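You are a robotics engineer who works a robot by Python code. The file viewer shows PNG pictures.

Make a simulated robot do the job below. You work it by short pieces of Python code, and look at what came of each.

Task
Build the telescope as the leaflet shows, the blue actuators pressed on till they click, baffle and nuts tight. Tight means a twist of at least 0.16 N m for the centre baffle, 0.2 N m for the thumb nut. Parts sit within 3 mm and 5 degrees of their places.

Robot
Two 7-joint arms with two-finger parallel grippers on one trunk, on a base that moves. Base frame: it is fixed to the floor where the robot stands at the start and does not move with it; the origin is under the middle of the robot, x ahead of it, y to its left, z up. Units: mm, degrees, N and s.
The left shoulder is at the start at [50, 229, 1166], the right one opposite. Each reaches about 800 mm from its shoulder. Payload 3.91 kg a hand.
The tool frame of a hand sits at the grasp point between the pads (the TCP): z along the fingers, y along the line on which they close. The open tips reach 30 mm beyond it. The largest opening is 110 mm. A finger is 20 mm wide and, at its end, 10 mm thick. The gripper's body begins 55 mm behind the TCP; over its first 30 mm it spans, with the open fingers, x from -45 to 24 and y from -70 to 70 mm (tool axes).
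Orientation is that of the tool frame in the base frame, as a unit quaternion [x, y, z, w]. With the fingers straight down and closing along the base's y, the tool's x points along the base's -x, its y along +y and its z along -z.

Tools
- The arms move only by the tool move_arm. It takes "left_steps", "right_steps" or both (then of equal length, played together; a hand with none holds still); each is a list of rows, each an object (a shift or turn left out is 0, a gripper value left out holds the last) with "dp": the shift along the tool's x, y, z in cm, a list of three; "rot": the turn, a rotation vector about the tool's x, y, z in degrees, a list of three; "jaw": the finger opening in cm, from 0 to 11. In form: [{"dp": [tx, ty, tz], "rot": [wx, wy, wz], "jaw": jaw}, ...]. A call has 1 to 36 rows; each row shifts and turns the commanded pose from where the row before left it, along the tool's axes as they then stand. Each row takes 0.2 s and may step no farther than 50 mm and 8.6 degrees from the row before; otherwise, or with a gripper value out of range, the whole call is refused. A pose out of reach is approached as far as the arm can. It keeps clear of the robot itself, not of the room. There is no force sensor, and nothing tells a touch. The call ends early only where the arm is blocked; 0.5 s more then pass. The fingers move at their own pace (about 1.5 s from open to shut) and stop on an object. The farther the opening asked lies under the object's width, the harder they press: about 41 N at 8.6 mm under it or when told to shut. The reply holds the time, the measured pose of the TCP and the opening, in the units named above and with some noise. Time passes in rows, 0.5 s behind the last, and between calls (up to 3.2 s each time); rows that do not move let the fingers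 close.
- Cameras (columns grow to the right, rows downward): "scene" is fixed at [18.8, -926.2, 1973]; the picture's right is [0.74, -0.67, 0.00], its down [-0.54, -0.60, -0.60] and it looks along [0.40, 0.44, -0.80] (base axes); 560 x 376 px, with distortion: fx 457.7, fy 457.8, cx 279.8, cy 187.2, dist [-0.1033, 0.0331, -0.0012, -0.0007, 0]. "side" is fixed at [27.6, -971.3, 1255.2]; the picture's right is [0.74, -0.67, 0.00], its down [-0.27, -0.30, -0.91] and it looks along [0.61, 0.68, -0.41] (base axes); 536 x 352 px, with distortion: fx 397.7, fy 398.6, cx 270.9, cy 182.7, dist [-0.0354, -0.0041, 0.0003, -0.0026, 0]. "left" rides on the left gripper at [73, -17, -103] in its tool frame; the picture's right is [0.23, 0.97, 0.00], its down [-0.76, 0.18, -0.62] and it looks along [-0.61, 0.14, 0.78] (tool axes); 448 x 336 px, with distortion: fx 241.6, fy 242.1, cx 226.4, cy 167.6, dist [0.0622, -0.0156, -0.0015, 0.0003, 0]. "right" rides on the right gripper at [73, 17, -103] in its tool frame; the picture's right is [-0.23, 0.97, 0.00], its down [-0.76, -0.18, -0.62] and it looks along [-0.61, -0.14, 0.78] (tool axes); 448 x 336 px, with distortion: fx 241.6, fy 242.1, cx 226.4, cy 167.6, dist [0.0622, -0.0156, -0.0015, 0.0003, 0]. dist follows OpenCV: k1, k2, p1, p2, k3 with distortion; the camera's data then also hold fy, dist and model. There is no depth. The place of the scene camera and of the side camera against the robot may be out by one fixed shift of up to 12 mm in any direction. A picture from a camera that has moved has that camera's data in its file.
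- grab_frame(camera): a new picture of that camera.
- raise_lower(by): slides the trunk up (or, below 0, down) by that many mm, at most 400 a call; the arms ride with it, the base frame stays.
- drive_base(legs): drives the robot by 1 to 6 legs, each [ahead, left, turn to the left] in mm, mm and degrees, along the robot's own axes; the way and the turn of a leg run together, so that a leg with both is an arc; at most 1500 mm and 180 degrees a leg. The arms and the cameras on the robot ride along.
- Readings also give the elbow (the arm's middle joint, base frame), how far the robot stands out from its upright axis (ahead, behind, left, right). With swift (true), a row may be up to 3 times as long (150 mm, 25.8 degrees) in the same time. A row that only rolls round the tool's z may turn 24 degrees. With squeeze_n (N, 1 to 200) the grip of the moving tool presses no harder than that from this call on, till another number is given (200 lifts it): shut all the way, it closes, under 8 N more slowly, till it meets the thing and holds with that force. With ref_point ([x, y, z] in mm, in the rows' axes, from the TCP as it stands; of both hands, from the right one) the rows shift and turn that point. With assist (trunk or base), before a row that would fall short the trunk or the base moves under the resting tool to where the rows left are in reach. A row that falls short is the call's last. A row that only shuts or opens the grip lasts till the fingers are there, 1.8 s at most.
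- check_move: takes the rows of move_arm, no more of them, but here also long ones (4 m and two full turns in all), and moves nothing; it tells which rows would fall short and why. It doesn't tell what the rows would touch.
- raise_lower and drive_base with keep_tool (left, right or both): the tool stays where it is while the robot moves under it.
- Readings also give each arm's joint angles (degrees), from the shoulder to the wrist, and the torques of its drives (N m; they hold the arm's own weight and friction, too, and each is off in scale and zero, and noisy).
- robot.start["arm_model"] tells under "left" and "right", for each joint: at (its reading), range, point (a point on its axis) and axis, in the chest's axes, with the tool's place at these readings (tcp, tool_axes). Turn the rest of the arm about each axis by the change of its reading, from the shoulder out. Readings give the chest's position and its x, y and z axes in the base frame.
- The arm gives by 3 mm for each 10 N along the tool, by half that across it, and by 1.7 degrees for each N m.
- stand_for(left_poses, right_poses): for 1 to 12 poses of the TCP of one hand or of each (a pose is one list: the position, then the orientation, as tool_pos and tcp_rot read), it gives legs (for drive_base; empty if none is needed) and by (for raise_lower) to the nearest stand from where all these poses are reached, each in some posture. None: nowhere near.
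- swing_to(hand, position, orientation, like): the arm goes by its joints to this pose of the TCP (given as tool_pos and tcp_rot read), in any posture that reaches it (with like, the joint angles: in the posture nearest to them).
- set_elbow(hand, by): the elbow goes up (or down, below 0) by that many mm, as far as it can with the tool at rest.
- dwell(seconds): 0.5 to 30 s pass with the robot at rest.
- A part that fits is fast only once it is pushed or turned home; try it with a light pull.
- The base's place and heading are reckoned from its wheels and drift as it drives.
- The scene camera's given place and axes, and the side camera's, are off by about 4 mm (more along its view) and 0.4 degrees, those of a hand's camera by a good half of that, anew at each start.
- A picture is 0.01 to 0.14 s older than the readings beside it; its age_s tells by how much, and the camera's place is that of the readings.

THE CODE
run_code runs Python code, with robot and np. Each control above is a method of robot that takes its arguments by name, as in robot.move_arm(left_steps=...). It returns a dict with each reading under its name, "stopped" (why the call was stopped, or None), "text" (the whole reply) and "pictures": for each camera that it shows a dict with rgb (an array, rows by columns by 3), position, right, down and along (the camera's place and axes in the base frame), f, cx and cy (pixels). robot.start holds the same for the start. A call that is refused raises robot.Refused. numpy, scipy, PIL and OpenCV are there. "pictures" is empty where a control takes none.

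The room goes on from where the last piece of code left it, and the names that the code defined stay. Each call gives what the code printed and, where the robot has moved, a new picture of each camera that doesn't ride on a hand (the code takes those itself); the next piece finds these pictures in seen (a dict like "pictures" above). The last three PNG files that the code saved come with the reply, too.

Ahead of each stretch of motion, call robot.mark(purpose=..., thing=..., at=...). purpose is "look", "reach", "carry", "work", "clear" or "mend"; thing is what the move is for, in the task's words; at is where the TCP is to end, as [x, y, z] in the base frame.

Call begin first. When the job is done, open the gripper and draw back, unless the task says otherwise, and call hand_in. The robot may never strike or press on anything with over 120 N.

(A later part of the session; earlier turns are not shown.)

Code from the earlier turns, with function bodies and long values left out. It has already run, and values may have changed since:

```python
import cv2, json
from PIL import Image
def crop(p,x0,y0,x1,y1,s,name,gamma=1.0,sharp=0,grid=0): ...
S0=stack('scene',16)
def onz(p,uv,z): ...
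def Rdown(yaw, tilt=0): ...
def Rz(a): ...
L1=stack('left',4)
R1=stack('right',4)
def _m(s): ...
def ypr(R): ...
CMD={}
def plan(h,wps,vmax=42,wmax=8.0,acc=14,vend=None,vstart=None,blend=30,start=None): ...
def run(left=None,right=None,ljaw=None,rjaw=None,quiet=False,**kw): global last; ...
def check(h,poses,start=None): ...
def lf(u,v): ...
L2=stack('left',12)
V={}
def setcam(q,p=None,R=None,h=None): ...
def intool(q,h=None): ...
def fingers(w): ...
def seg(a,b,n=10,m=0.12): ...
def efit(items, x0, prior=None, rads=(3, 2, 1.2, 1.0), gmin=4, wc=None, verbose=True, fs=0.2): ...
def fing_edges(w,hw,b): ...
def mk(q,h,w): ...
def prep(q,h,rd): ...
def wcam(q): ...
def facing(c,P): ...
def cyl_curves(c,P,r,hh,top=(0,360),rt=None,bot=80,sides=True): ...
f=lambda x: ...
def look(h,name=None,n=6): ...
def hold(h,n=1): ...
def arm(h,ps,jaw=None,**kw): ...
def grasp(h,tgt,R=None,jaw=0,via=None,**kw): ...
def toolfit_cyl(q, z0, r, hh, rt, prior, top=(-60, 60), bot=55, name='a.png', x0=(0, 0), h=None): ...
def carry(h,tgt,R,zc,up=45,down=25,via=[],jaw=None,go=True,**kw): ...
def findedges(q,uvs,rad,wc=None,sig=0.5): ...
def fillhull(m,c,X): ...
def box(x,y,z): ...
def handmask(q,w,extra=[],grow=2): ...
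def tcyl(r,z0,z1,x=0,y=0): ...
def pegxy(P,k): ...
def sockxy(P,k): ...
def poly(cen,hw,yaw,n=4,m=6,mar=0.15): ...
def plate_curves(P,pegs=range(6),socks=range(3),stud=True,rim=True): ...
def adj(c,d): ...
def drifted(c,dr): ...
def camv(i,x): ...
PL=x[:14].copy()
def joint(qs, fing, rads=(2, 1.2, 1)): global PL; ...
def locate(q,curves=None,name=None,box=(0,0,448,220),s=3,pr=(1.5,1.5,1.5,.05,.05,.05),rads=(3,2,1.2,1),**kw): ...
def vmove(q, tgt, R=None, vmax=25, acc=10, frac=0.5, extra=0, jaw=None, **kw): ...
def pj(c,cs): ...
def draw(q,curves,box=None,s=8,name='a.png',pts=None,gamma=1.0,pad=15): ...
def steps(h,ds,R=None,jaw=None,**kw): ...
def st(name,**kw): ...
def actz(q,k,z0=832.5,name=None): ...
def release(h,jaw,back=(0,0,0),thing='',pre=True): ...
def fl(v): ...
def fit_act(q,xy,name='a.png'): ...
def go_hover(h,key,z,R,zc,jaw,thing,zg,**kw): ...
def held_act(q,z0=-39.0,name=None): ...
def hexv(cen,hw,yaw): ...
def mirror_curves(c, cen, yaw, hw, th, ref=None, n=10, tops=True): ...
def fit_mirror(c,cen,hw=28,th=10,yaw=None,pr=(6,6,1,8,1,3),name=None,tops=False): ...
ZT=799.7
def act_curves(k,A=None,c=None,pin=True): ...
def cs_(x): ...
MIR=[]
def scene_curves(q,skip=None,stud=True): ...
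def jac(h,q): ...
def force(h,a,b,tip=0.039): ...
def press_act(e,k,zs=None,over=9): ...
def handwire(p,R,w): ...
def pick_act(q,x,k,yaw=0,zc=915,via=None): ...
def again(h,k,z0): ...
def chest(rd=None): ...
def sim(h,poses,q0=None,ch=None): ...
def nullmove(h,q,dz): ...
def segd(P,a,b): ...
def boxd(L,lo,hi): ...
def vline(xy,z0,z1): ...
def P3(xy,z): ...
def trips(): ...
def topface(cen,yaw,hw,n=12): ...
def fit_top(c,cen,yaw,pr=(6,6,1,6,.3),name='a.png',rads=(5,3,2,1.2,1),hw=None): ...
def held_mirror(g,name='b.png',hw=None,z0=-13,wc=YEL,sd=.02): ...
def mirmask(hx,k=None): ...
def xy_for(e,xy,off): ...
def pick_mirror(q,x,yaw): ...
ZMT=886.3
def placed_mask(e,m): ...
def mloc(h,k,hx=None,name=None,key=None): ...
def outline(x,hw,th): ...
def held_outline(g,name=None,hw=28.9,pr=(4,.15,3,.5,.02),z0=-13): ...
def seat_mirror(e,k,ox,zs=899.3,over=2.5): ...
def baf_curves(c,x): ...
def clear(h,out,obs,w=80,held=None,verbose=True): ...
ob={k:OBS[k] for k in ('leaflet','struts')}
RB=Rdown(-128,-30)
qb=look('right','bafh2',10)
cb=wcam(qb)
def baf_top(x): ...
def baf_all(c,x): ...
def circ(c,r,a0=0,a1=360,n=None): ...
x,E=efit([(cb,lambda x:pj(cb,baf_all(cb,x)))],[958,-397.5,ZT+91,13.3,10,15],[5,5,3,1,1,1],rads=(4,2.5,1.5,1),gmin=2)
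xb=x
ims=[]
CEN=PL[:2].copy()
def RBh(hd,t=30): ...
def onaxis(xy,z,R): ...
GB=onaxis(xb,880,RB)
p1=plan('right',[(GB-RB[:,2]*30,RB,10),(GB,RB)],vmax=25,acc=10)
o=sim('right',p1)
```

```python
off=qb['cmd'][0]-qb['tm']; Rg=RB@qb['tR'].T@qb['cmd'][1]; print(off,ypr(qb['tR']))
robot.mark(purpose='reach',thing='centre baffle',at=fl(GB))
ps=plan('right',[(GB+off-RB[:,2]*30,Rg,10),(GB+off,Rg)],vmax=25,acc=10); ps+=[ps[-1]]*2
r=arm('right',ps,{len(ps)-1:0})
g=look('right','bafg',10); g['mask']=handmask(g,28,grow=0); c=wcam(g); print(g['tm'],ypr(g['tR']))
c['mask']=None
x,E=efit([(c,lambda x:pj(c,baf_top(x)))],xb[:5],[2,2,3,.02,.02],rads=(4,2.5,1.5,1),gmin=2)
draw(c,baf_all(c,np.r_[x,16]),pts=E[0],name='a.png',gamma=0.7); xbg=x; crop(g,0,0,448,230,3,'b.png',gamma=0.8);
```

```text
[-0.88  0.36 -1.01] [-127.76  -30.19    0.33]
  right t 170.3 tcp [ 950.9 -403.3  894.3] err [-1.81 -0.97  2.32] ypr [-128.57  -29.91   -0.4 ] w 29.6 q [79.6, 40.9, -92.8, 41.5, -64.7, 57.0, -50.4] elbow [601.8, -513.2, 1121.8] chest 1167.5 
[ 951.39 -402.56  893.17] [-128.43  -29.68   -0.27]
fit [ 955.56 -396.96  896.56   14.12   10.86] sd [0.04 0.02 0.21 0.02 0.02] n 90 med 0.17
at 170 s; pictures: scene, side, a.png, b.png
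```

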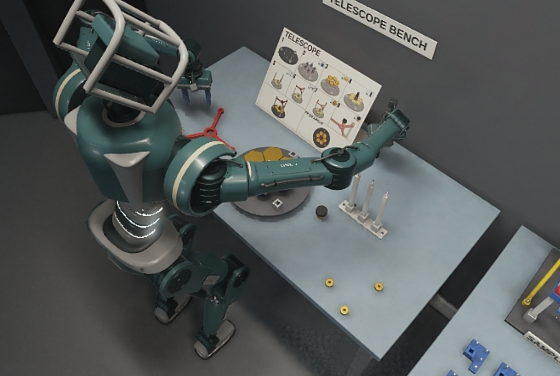

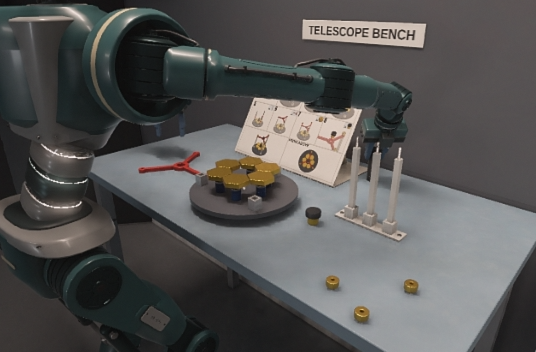

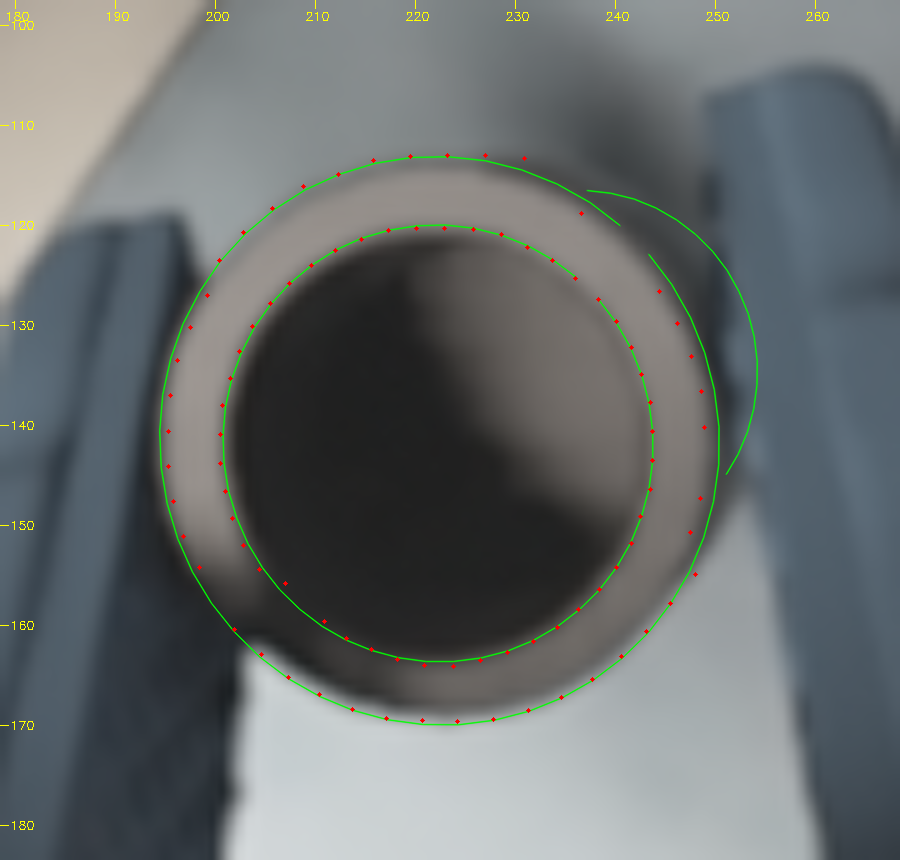

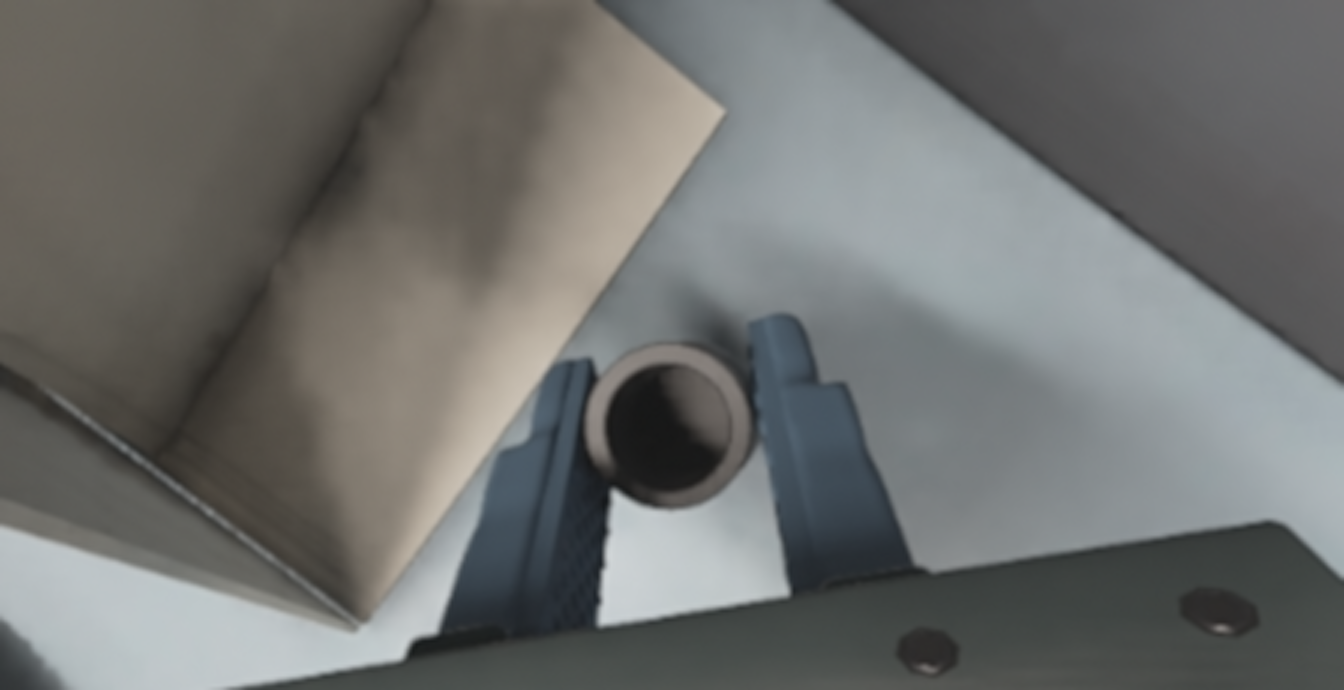

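```python
ims=[]
for c,bx in [(wcam(L1),(0,115,50,170)),(S0,(362,126,392,162)),(cb,(190,60,260,130))]:
    cs=[circ([958.2,-396.8,z],r) for z,r in [(800,16),(860,15.7),(896,14)]]
    a=draw(c,cs,bx,12,None,gamma=0.55); b=crop(c,*bx,12,None,gamma=0.55,sharp=1)
    ims.append(np.vstack([cv2.resize(a,(500,550)),cv2.resize(b,(500,550))]))
Image.fromarray(np.hstack(ims)).save('a.png')
im=crop(L2,150,150,185,195,16,None,sharp=1); Image.fromarray(im[::-1,::-1]).save('b.png')
```

```text
at 170 s; pictures: a.png, b.png
```

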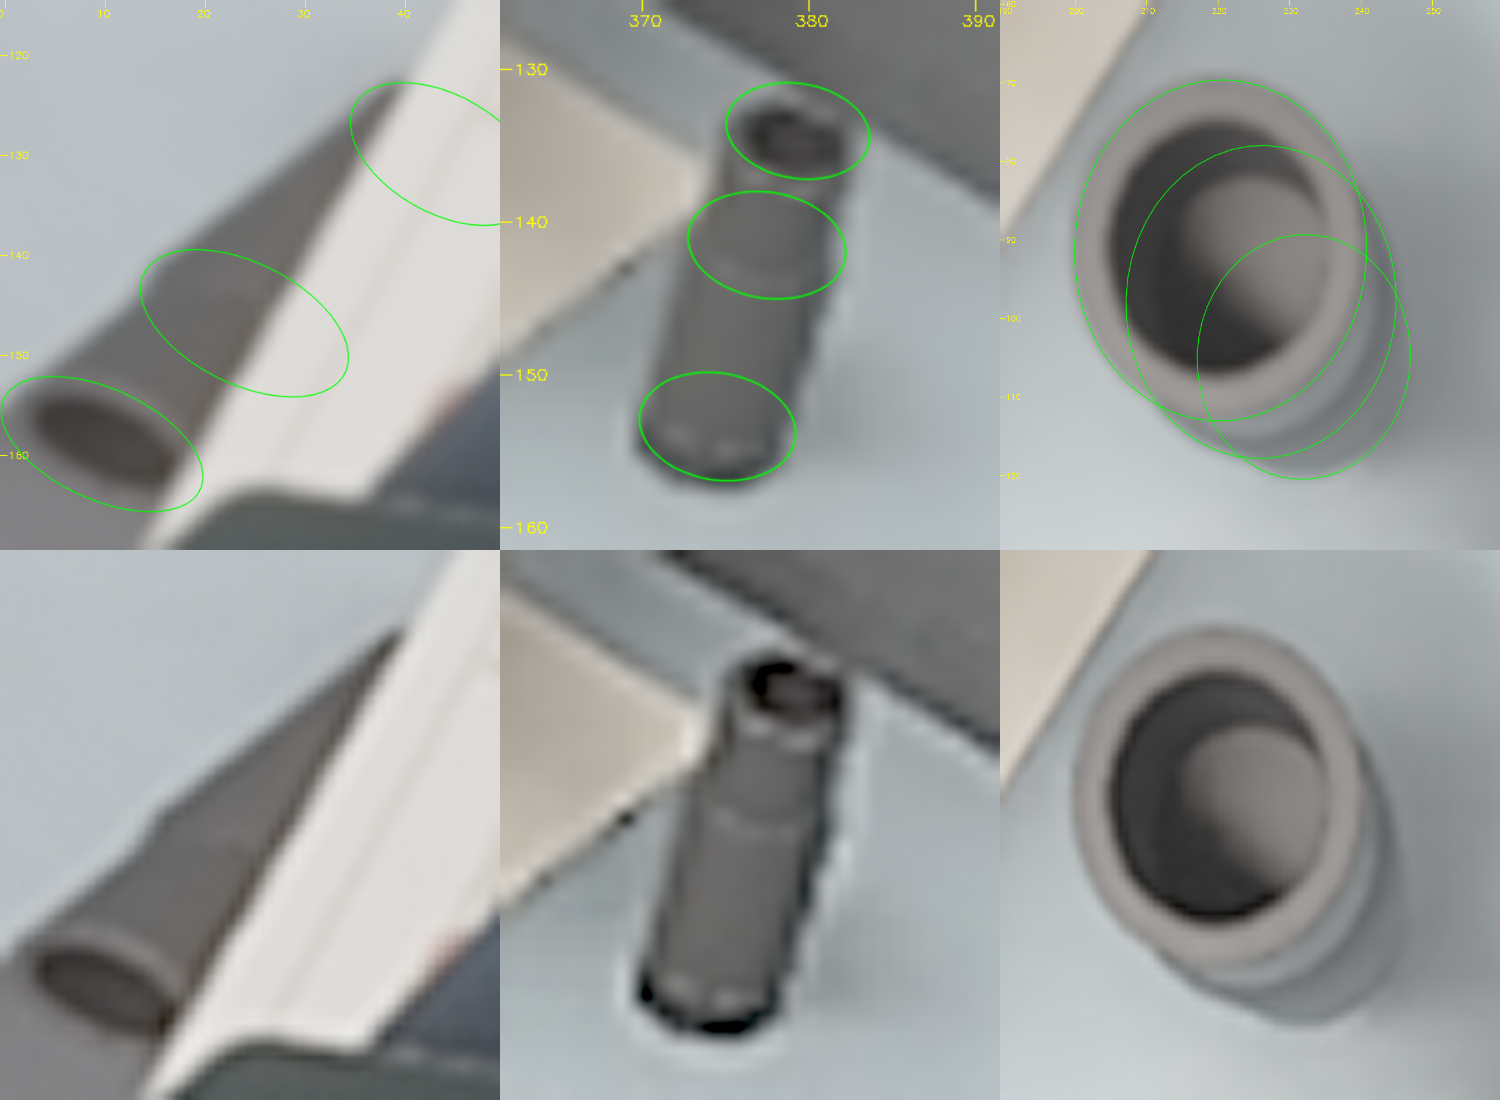

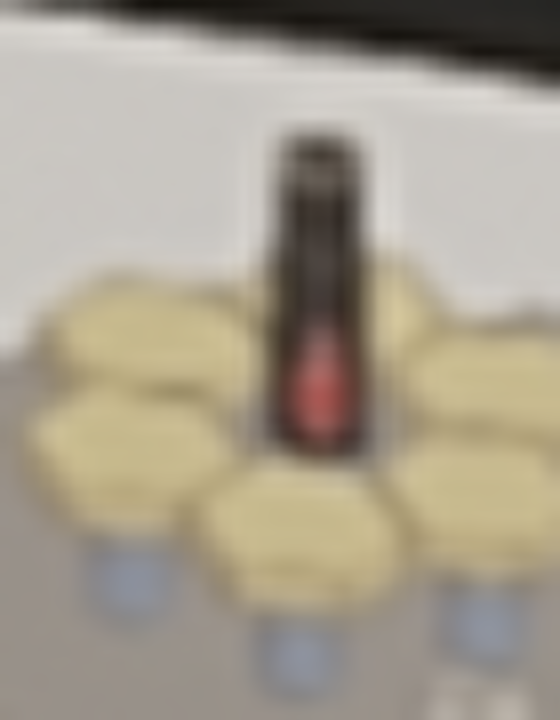

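```python
robot.mark(purpose='mend',thing='centre baffle: grip above its shoulder',at=fl(CMD['right'][0]+[-1,-1.3,7]))
r=steps('right',[[0,0,0],[-0.6,-0.8,4],[-0.4,-0.5,3],[0,0,0],[0,0,0]],jaw={0:38,4:0})
g=look('right','bafg2',10); c=wcam(g); print(g['tm'],ypr(g['tR']))
x,E=efit([(c,lambda x:pj(c,baf_top(x)))],np.r_[xbg[:3],14.1,10.86],[2,2,3,.02,.02],rads=(4,2.5,1.5,1),gmin=2)
draw(c,baf_all(c,np.r_[x,16]),pts=E[0],name='a.png',gamma=0.7); xbg=x
print('top in tool',g['tR'].T@(x[:3]-g['tm']),'up in tool',g['tR'].T@[0,0,1])
```

```text
right t 172.3 tcp [ 952.7 -403.6  900.1] err [0.99 0.03 1.12] ypr [-128.45  -29.89   -0.37] w 26.9 q [80.3, 41.3, -92.8, 41.9, -64.9, 57.6, -50.2] elbow [600.6, -511.4, 1124.6] chest 1167.5 
[ 952.96 -404.14  899.82] [-128.37  -29.69   -0.32]
fit [ 954.93 -397.06  897.11   14.1    10.86] sd [0.05 0.05 0.31 0.02 0.02] n 60 med 0.36
top in tool [ 4.54 -2.81  5.73] up in tool [ 0.5  -0.   -0.87]
at 172 s; pictures: scene, side, a.png
```

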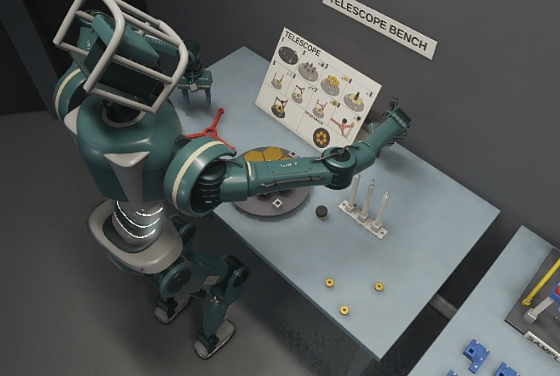

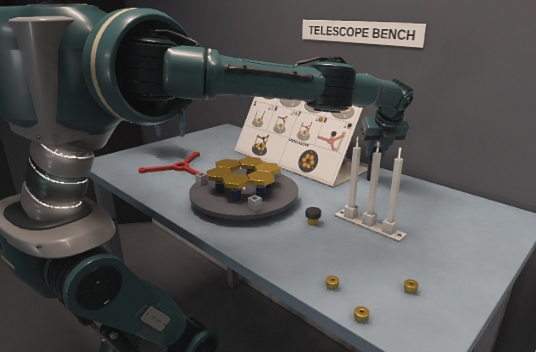

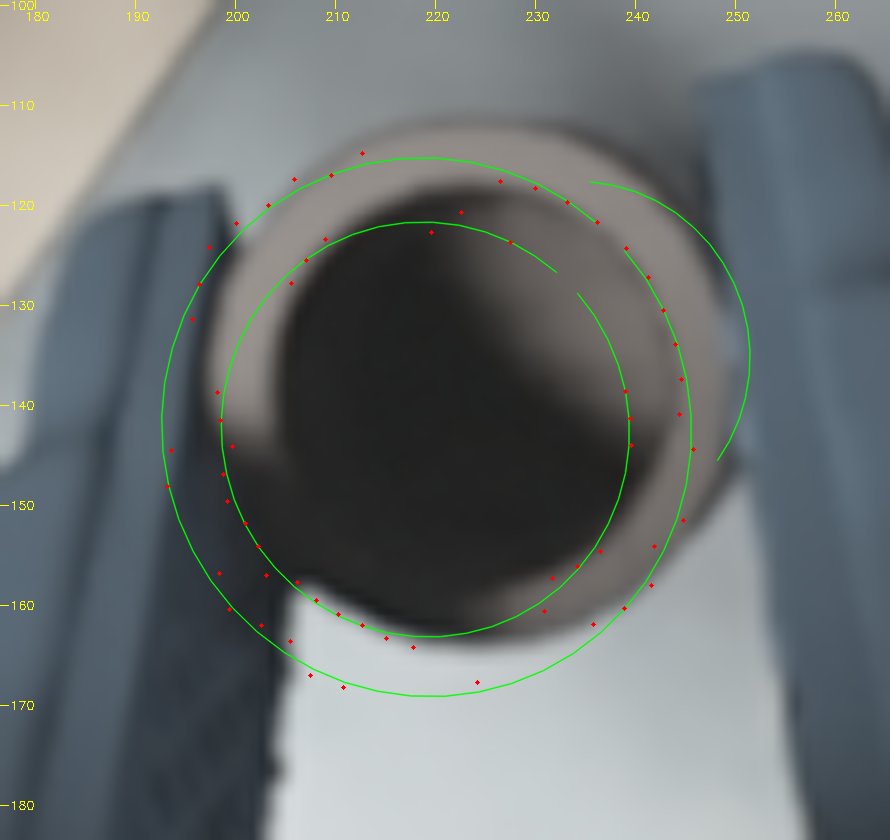

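```python
def baf_in_tool(g,uv=(223.3,137.7),name='a.png'):
    c=wcam(g); c['mask']=None; x0=onz(c,[uv],g['tm'][2]-4)
    x,E=efit([(c,lambda x:pj(c,baf_top(x)))],np.r_[x0,14.0,10.86],[2,2,3,.1,.02],rads=(2.5,1.5,1),gmin=2)
    draw(c,baf_top(x),pts=E[0],name=name,gamma=0.7); t=g['tR'].T@(x[:3]-g['tm']); print('top in tool',t); return t,x
BT,xbg=baf_in_tool(g); BU=g['tR'].T@[0,0,1]; print(BU*100,xbg[2]-ZT)
```

```text
fit [ 958.3  -397.51  897.01   14.07   10.86] sd [0.04 0.03 0.32 0.04 0.02] n 88 med 0.17
top in tool [6.   0.11 6.66]
[ 49.53  -0.49 -86.87] 97.30673682879149
at 172 s; pictures: a.png
```

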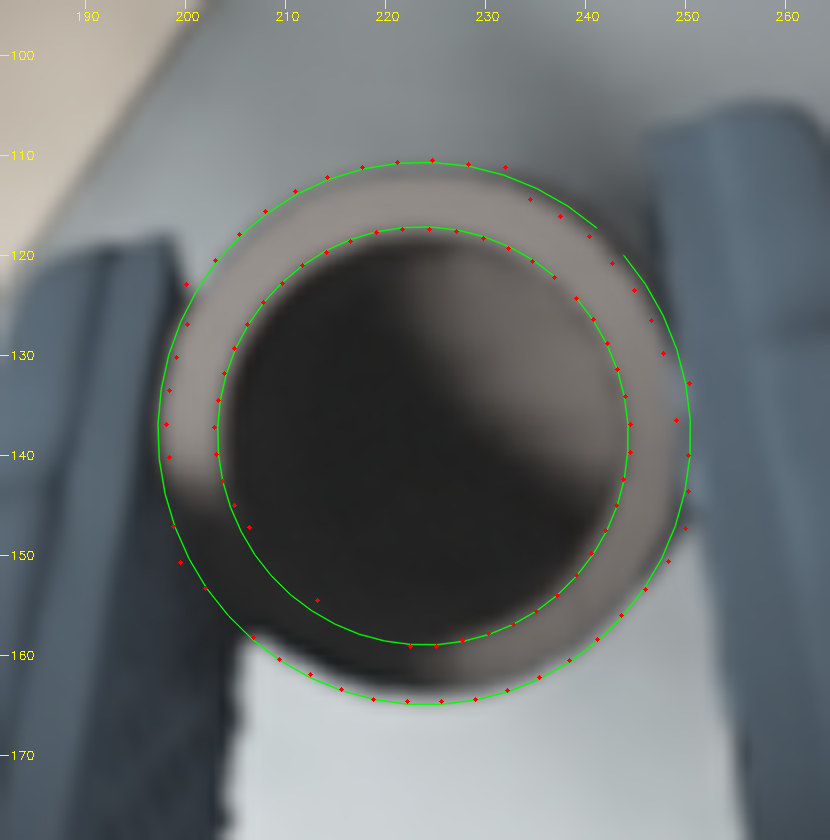

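```python
TB=np.degrees(np.arcsin(BU[0])); BU=np.array([np.sin(np.radians(TB)),0,-np.cos(np.radians(TB))]); BB=BT-BU*97.3; BB[1]=0.05; print(TB,BB)
def bpose(xy,zb,hd):
    R=RBh(hd,TB); return (P3(xy,zb)-R@BB,R)
p0,R0_=CMD['right']
w=[(p0+[-4,-6,28],R0_,20),bpose([905,-420],868,57)+(45,),bpose([770,-355],912,120)+(80,),bpose(CEN,915,200)+(22,),bpose(CEN,855,200)]
ps=plan('right',w); o=sim('right',ps); res=clear('right',o,ob,w=28); t=check('right',ps); print(t,len(ps))
bot=np.array([p+R@BB for p,R in ps]); print(np.round(bot))
assert t=='every row is in reach' and res['leaflet'][0]>15 and res['struts'][0]>20
robot.mark(purpose='carry',thing='centre baffle',at=fl(bpose(CEN,845,200)[0]))
r=arm('right',ps); e=look('right','bafe',10); crop(e,0,0,448,230,3,'b.png',gamma=0.8); baf_in_tool(e);
```

```text
29.69237421717547 [-42.2    0.05  91.19]
{'leaflet': (26, 'cam', 0), 'struts': (57, 'fore1', 0)} joint margins [78. 63. 53. 37. 94.  8. 50.] end q [  86.   40.  -93.  106.  -70.  101. -122.] elbow [ 608. -504. 1148.]
every row is in reach 25
[[ 955. -399.  812.]
 [ 943. -406.  834.]
 [ 914. -414.  858.]
 [ 891. -410.  871.]
 [ 878. -406.  876.]
 [ 863. -399.  882.]
 [ 846. -390.  887.]
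 [ 830. -382.  893.]
 [ 812. -374.  897.]
 [ 795. -365.  902.]
 [ 776. -356.  906.]
 [ 759. -346.  908.]
 [ 744. -338.  910.]
 [ 728. -330.  912.]
 [ 712. -320.  913.]
 [ 695. -311.  913.]
 [ 679. -301.  914.]
 [ 662. -291.  914.]
 [ 646. -282.  914.]
 [ 630. -272.  914.]
 [ 615. -263.  915.]
 [ 606. -258.  911.]
 [ 600. -254.  884.]
 [ 600. -254.  865.]
 [ 600. -254.  855.]]
  right t 177.7 tcp [ 608.1 -252.3  956.2] err [ 0.07 -1.59  1.08] ypr [ 20.32 -29.88   0.18] w 27.1 q [88.6, 39.7, -96.4, 106.2, -68.1, 99.8, -123.0] elbow [607.3, -503.9, 1156.3] chest 1164.6 
fit [ 601.05 -255.07  952.4    13.58   10.88] sd [0.03 0.04 0.3  0.04 0.02] n 96 med 0.08
top in tool [ 5.67 -0.03  6.98]
at 178 s; pictures: scene, side, b.png, a.png
```

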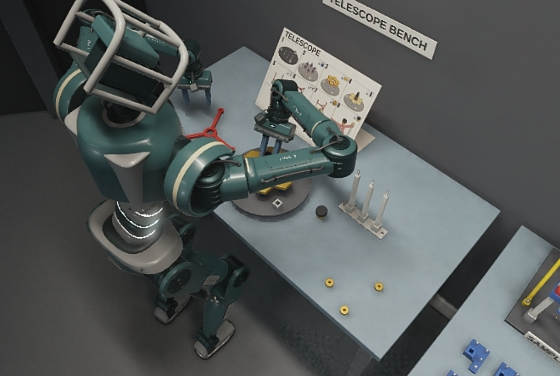

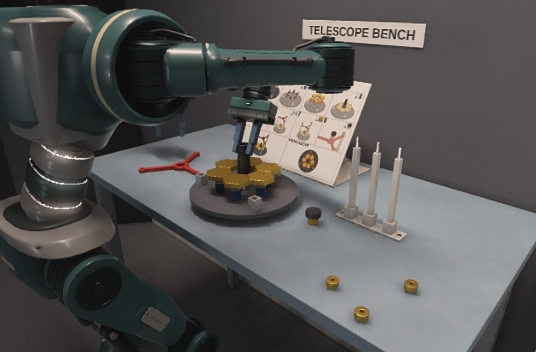

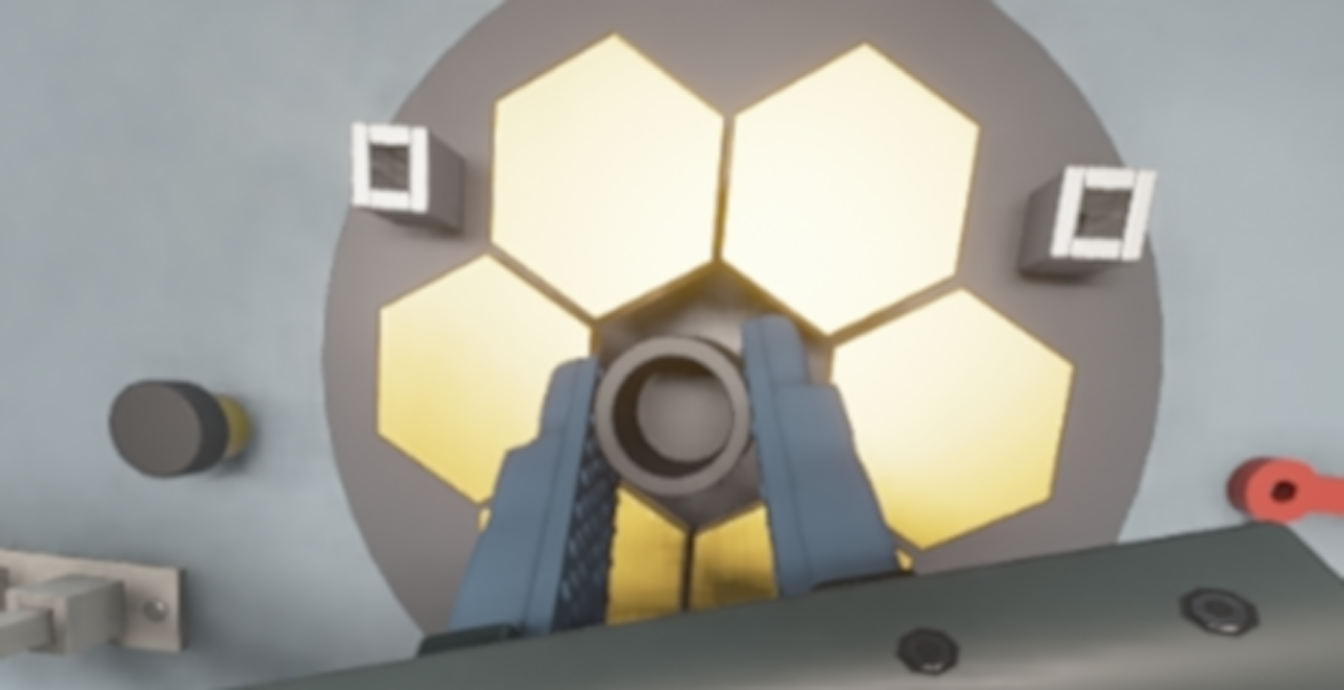

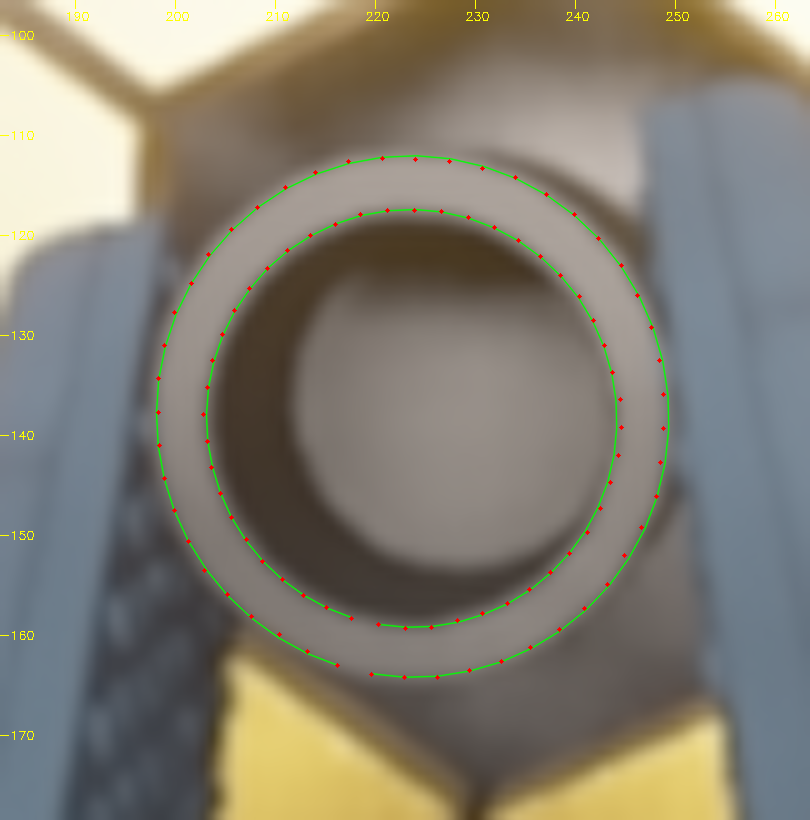

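```python
e['mask']=handmask(e,27,[tcyl(16,5,40)]); 
locate(e,plate_curves(PL,pegs=[],socks=[1,2],stud=False),name='a.png')
c=e['cam']
for k in (1,2,3,4):
    x,E=efit([(c,lambda x:pj(c,topface(x[:3],x[3],x[4])))],np.r_[pegxy(PL,k),ZMT,33.64,28.3],(2,2,.02,3,.5),rads=(3,2,1),gmin=3,verbose=False); print(k,x-np.r_[pegxy(PL,k),ZMT,33.64,0])
BT2=(BT+np.array([5.67,-.03,6.98]))/2; BB=BT2-BU*97.3
print('bottom',e['vp']+e['vR']@BB,'up',e['vR']@BU*100,'stud',CEN,PL[3]+PL[12])
```

```text
fit [ 0.08  0.94  0.01  0.01  0.07 -0.07] sd [0.14 0.2  0.06 0.04 0.03 0.02] n 132 med 0.1
visual tcp [ 608.82 -251.19  955.62] [ 20.43 -29.89   0.3 ] cmd-visual [-0.79  0.48 -0.5 ]
1 [-0.11  0.42  0.    0.05 28.48]
2 [-0.27 -0.29  0.   -0.04 28.44]
3 [ 0.31  0.11  0.   -0.17 28.45]
4 [ 0.39  0.38  0.   -0.05 28.48]
bottom [ 600.4  -253.77  855.32] up [  0.48  -0.31 100.  ] stud [ 600.01 -253.57] 847.6821926105034
at 178 s; pictures: a.png
```

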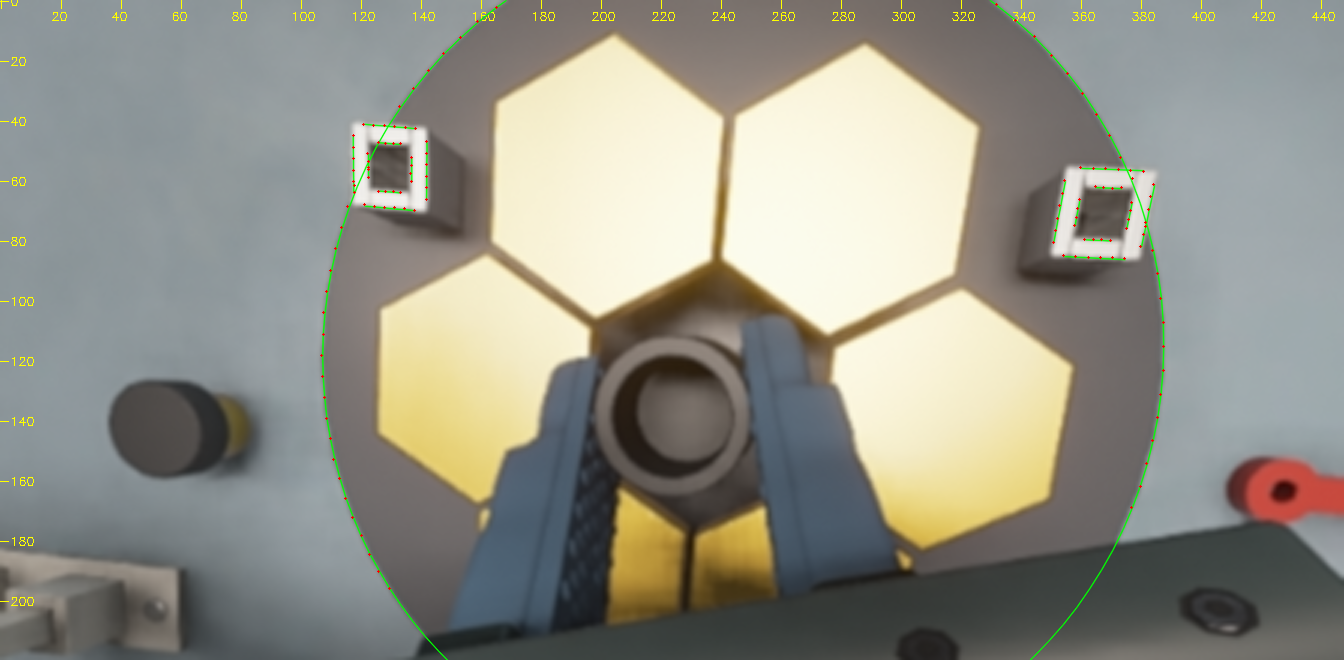

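```python
def bloc(key=None,name=None,uv=(223.5,138)):
    p=look('right',key,8); p['mask']=placed_mask(p,handmask(p,27,[tcyl(16,5,40)])); cs=plate_curves(PL,pegs=[],stud=False); locate(p,cs,name=name)
    t,_=baf_in_tool(p,uv,name='b.png'); print('bottom',p['vp']+p['vR']@BB,'top',p['vp']+p['vR']@t,'up',p['vR']@BU*100); return p
robot.mark(purpose='carry',thing='centre baffle',at=fl(CMD['right'][0]-[0,0,12]))
steps('right',[[-0.4,0.2,-2.5],[0,0,-3.5],[0,0,-3],[0,0,-2.5],[0,0,-2]])
p=bloc('baf1','a.png'); print('F',force('right',e['read'],last,0.1)[0])
```

```text
right t 179.0 tcp [ 608.1 -249.3  942.2] err [0.47 1.21 0.58] ypr [ 20.19 -29.89   0.14] w 27.1 q [87.2, 39.4, -97.0, 105.9, -69.6, 98.6, -123.3] elbow [606.0, -502.0, 1150.3] chest 1164.6 
fit [ 0.03 -1.26  0.19 -0.04 -0.   -0.1 ] sd [0.13 0.19 0.05 0.04 0.03 0.02] n 127 med 0.1
visual tcp [ 608.18 -250.18  942.41] [ 20.36 -29.92   0.35] cmd-visual [-0.55 -0.33 -0.79]
fit [ 600.3  -251.7   939.01   13.57   10.88] sd [0.03 0.04 0.29 0.04 0.02] n 96 med 0.08
top in tool [ 5.68 -0.02  6.96]
bottom [ 599.67 -252.69  842.11] top [ 600.3  -253.08  939.22] up [  0.57  -0.36 100.  ]
F [-0.12  1.12 -1.04]
at 179 s; pictures: scene, side, a.png, b.png
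```

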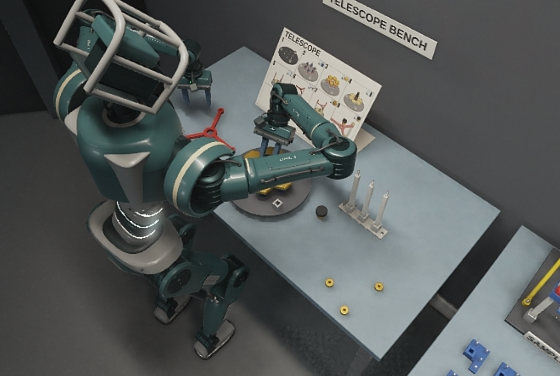

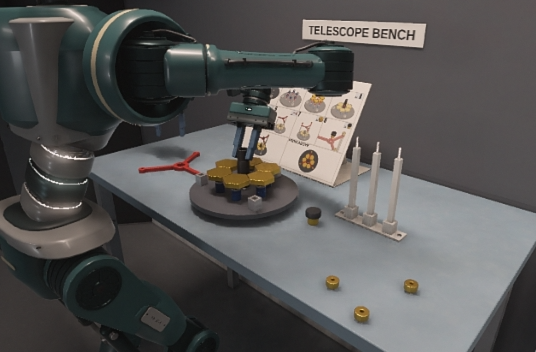

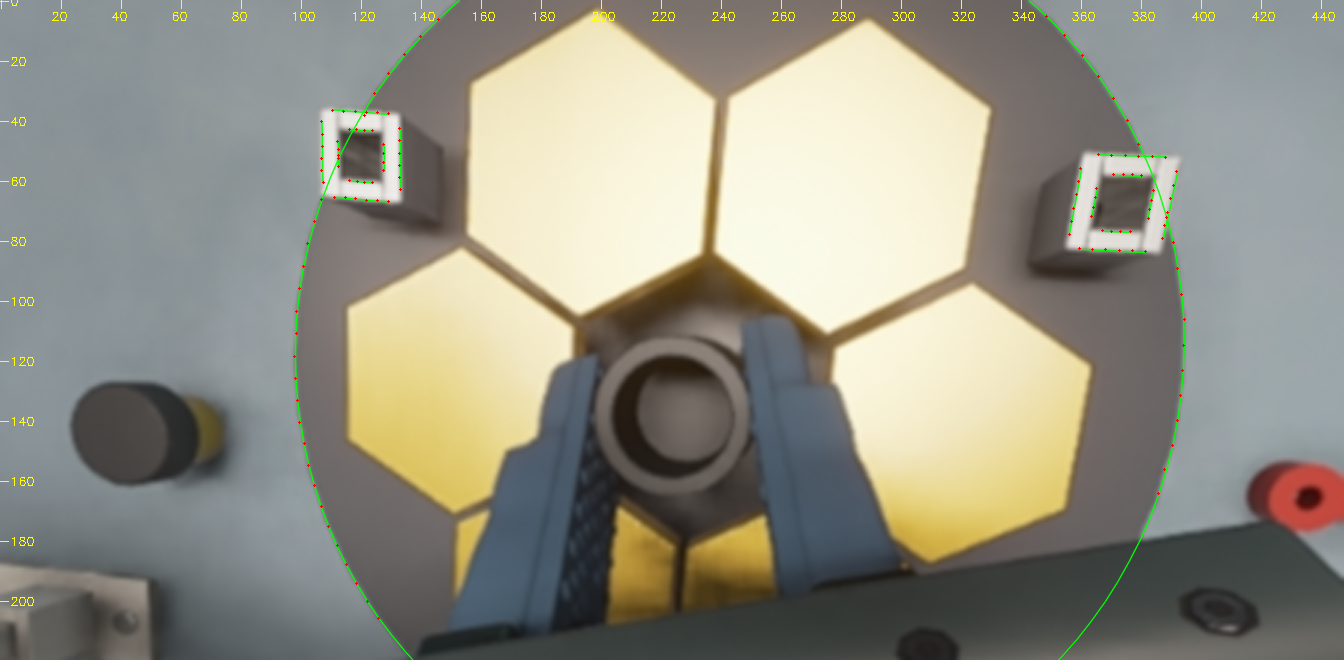

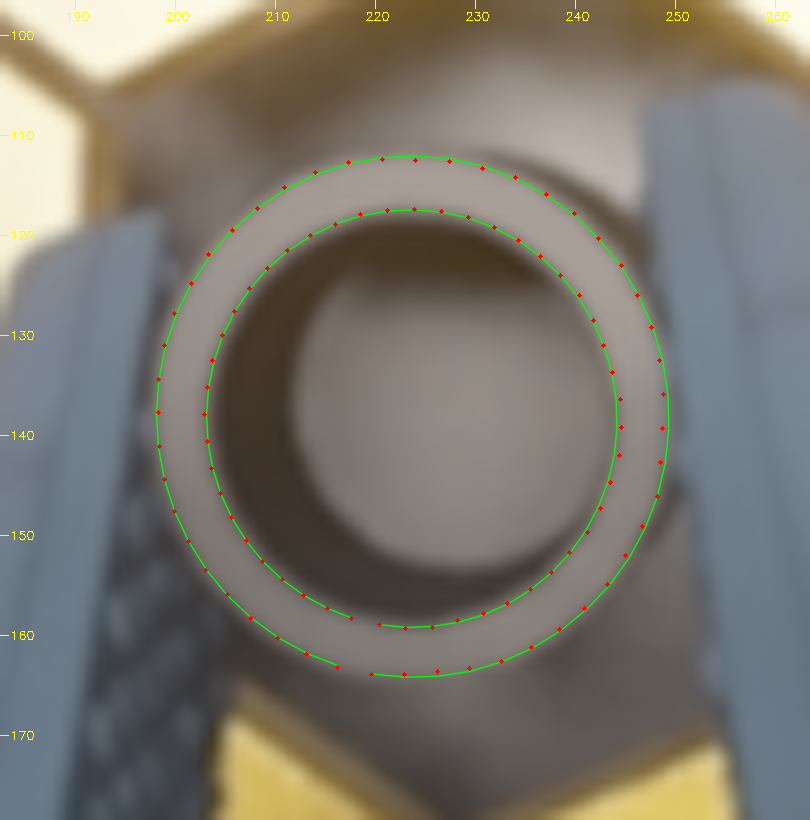

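```python
steps('right',[[0.1,-0.5,-2],[0,0,-2]])
p=bloc('baf2','a.png'); print('F',force('right',e['read'],last,0.1)[0])
```

```text
right t 179.7 tcp [ 608.3 -251.   939. ] err [0.57 0.01 1.38] ypr [ 20.31 -29.77   0.15] w 27.1 q [86.8, 39.5, -97.2, 105.9, -70.1, 98.4, -123.4] elbow [609.0, -503.6, 1145.9] chest 1164.7 
fit [-0.22  0.04  0.49  0.09  0.05 -0.02] sd [0.13 0.18 0.05 0.04 0.03 0.02] n 127 med 0.1
visual tcp [ 607.98 -250.48  939.27] [ 20.3  -29.83   0.2 ] cmd-visual [-0.25 -0.53 -1.65]
fit [ 600.47 -253.6   935.63   13.56   10.88] sd [0.03 0.04 0.3  0.04 0.02] n 96 med 0.08
top in tool [ 5.68 -0.01  6.91]
bottom [ 599.71 -253.16  838.95] top [ 600.13 -253.36  936.1 ] up [  0.33  -0.19 100.  ]
F [-0.17  0.82 -3.72]
at 180 s; pictures: scene, side, a.png, b.png
```

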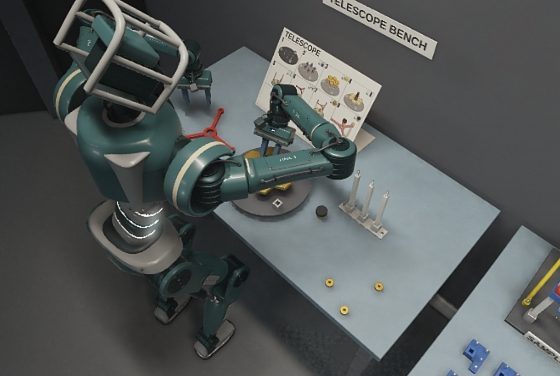

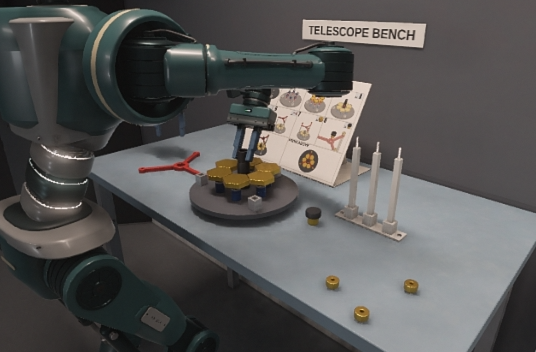

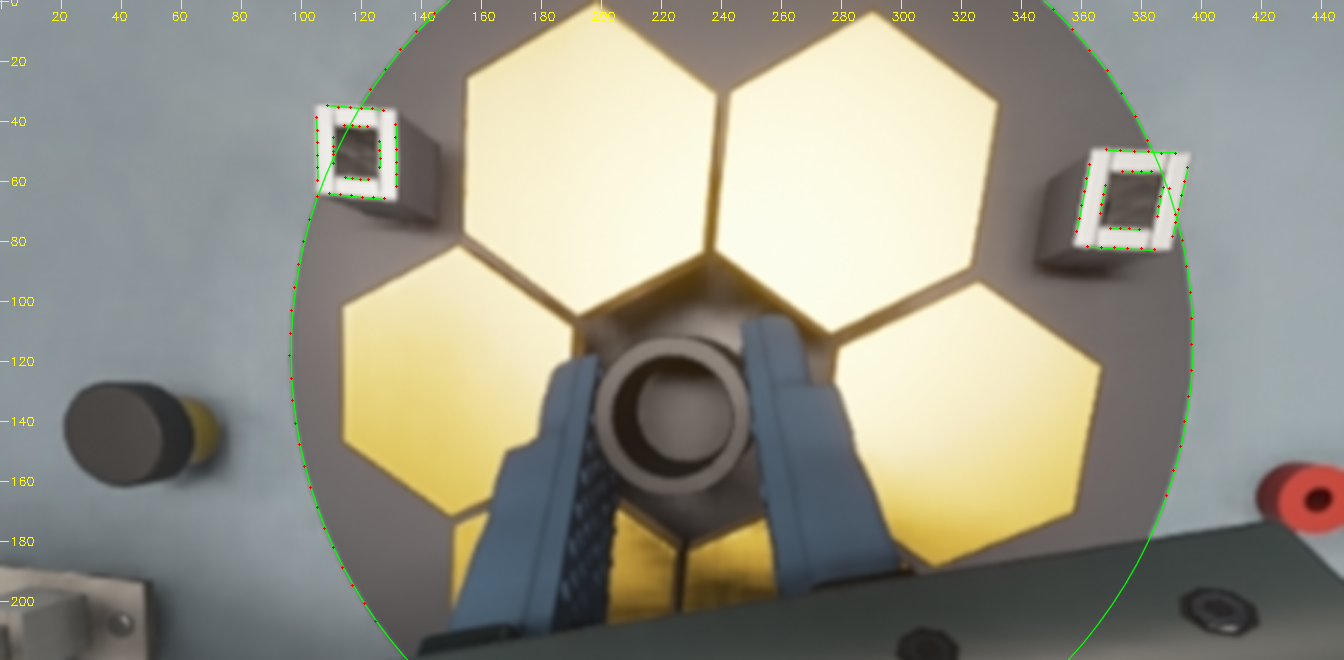

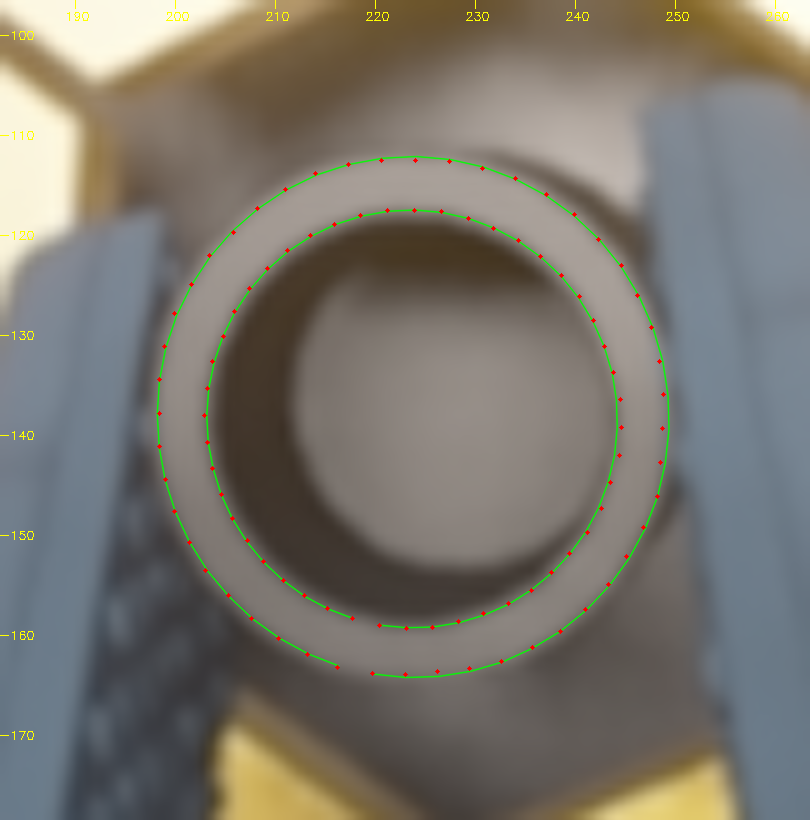

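```python
p0,R0_=CMD['right']; piv=p0+R0_@BB; piv[:2]=(piv[:2]+CEN)/2; print(piv)
angs=[3,9]+list(np.linspace(17.2,124,14))+[129,131]
ps=[]
for a in angs:
    Q=Rz(-a); ps.append((piv+Q@(p0-piv)-[0,0,min(1,a/9)*0.8+1.2*a/131],Q@R0_))
t=check('right',ps); print(t); clear('right',sim('right',ps),ob,w=28)
assert t=='every row is in reach'
robot.mark(purpose='work',thing='centre baffle: screw on',at=fl(ps[-1][0]))
arm('right',ps); p=bloc('baf3','a.png'); print(last['right_joint torques'])
```

```text
[ 599.89 -253.71  837.28]
every row is in reach
{'leaflet': (196, 'wrist', 2), 'struts': (108, 'elbow', 0)} joint margins [83. 63. 47.  3. 55. 18. 51.] end q [  84.   73. -100.  141. -109.   52.   12.] elbow [ 485. -636. 1149.]
  right t 183.7 tcp [ 595.2 -262.4  939.2] err [-1.6  -1.    3.58] ypr [-110.84  -29.95    0.24] w 27.1 q [81.4, 73.6, -97.0, 141.1, -109.5, 53.0, 11.7] elbow [484.0, -638.2, 1149.4] chest 1164.6 
fit [ 0.86  0.46  0.45 -0.03 -0.05  0.04] sd [0.17 0.14 0.05 0.03 0.04 0.02] n 129 med 0.1
visual tcp [ 597.3  -261.47  938.98] [-110.78  -29.89    0.18] cmd-visual [-0.5   0.06 -3.36]
fit [ 599.32 -254.15  935.52   13.54   10.88] sd [0.05 0.02 0.3  0.04 0.02] n 96 med 0.08
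top in tool [5.66 0.03 6.75]
bottom [ 600.72 -253.35  838.67] top [ 600.29 -253.75  935.95] up [ -0.37  -0.23 100.  ]
[4.74, 0.09, 4.21, 2.01, 0.01, 0.06, -0.02]
at 184 s; pictures: scene, side, a.png, b.png
```

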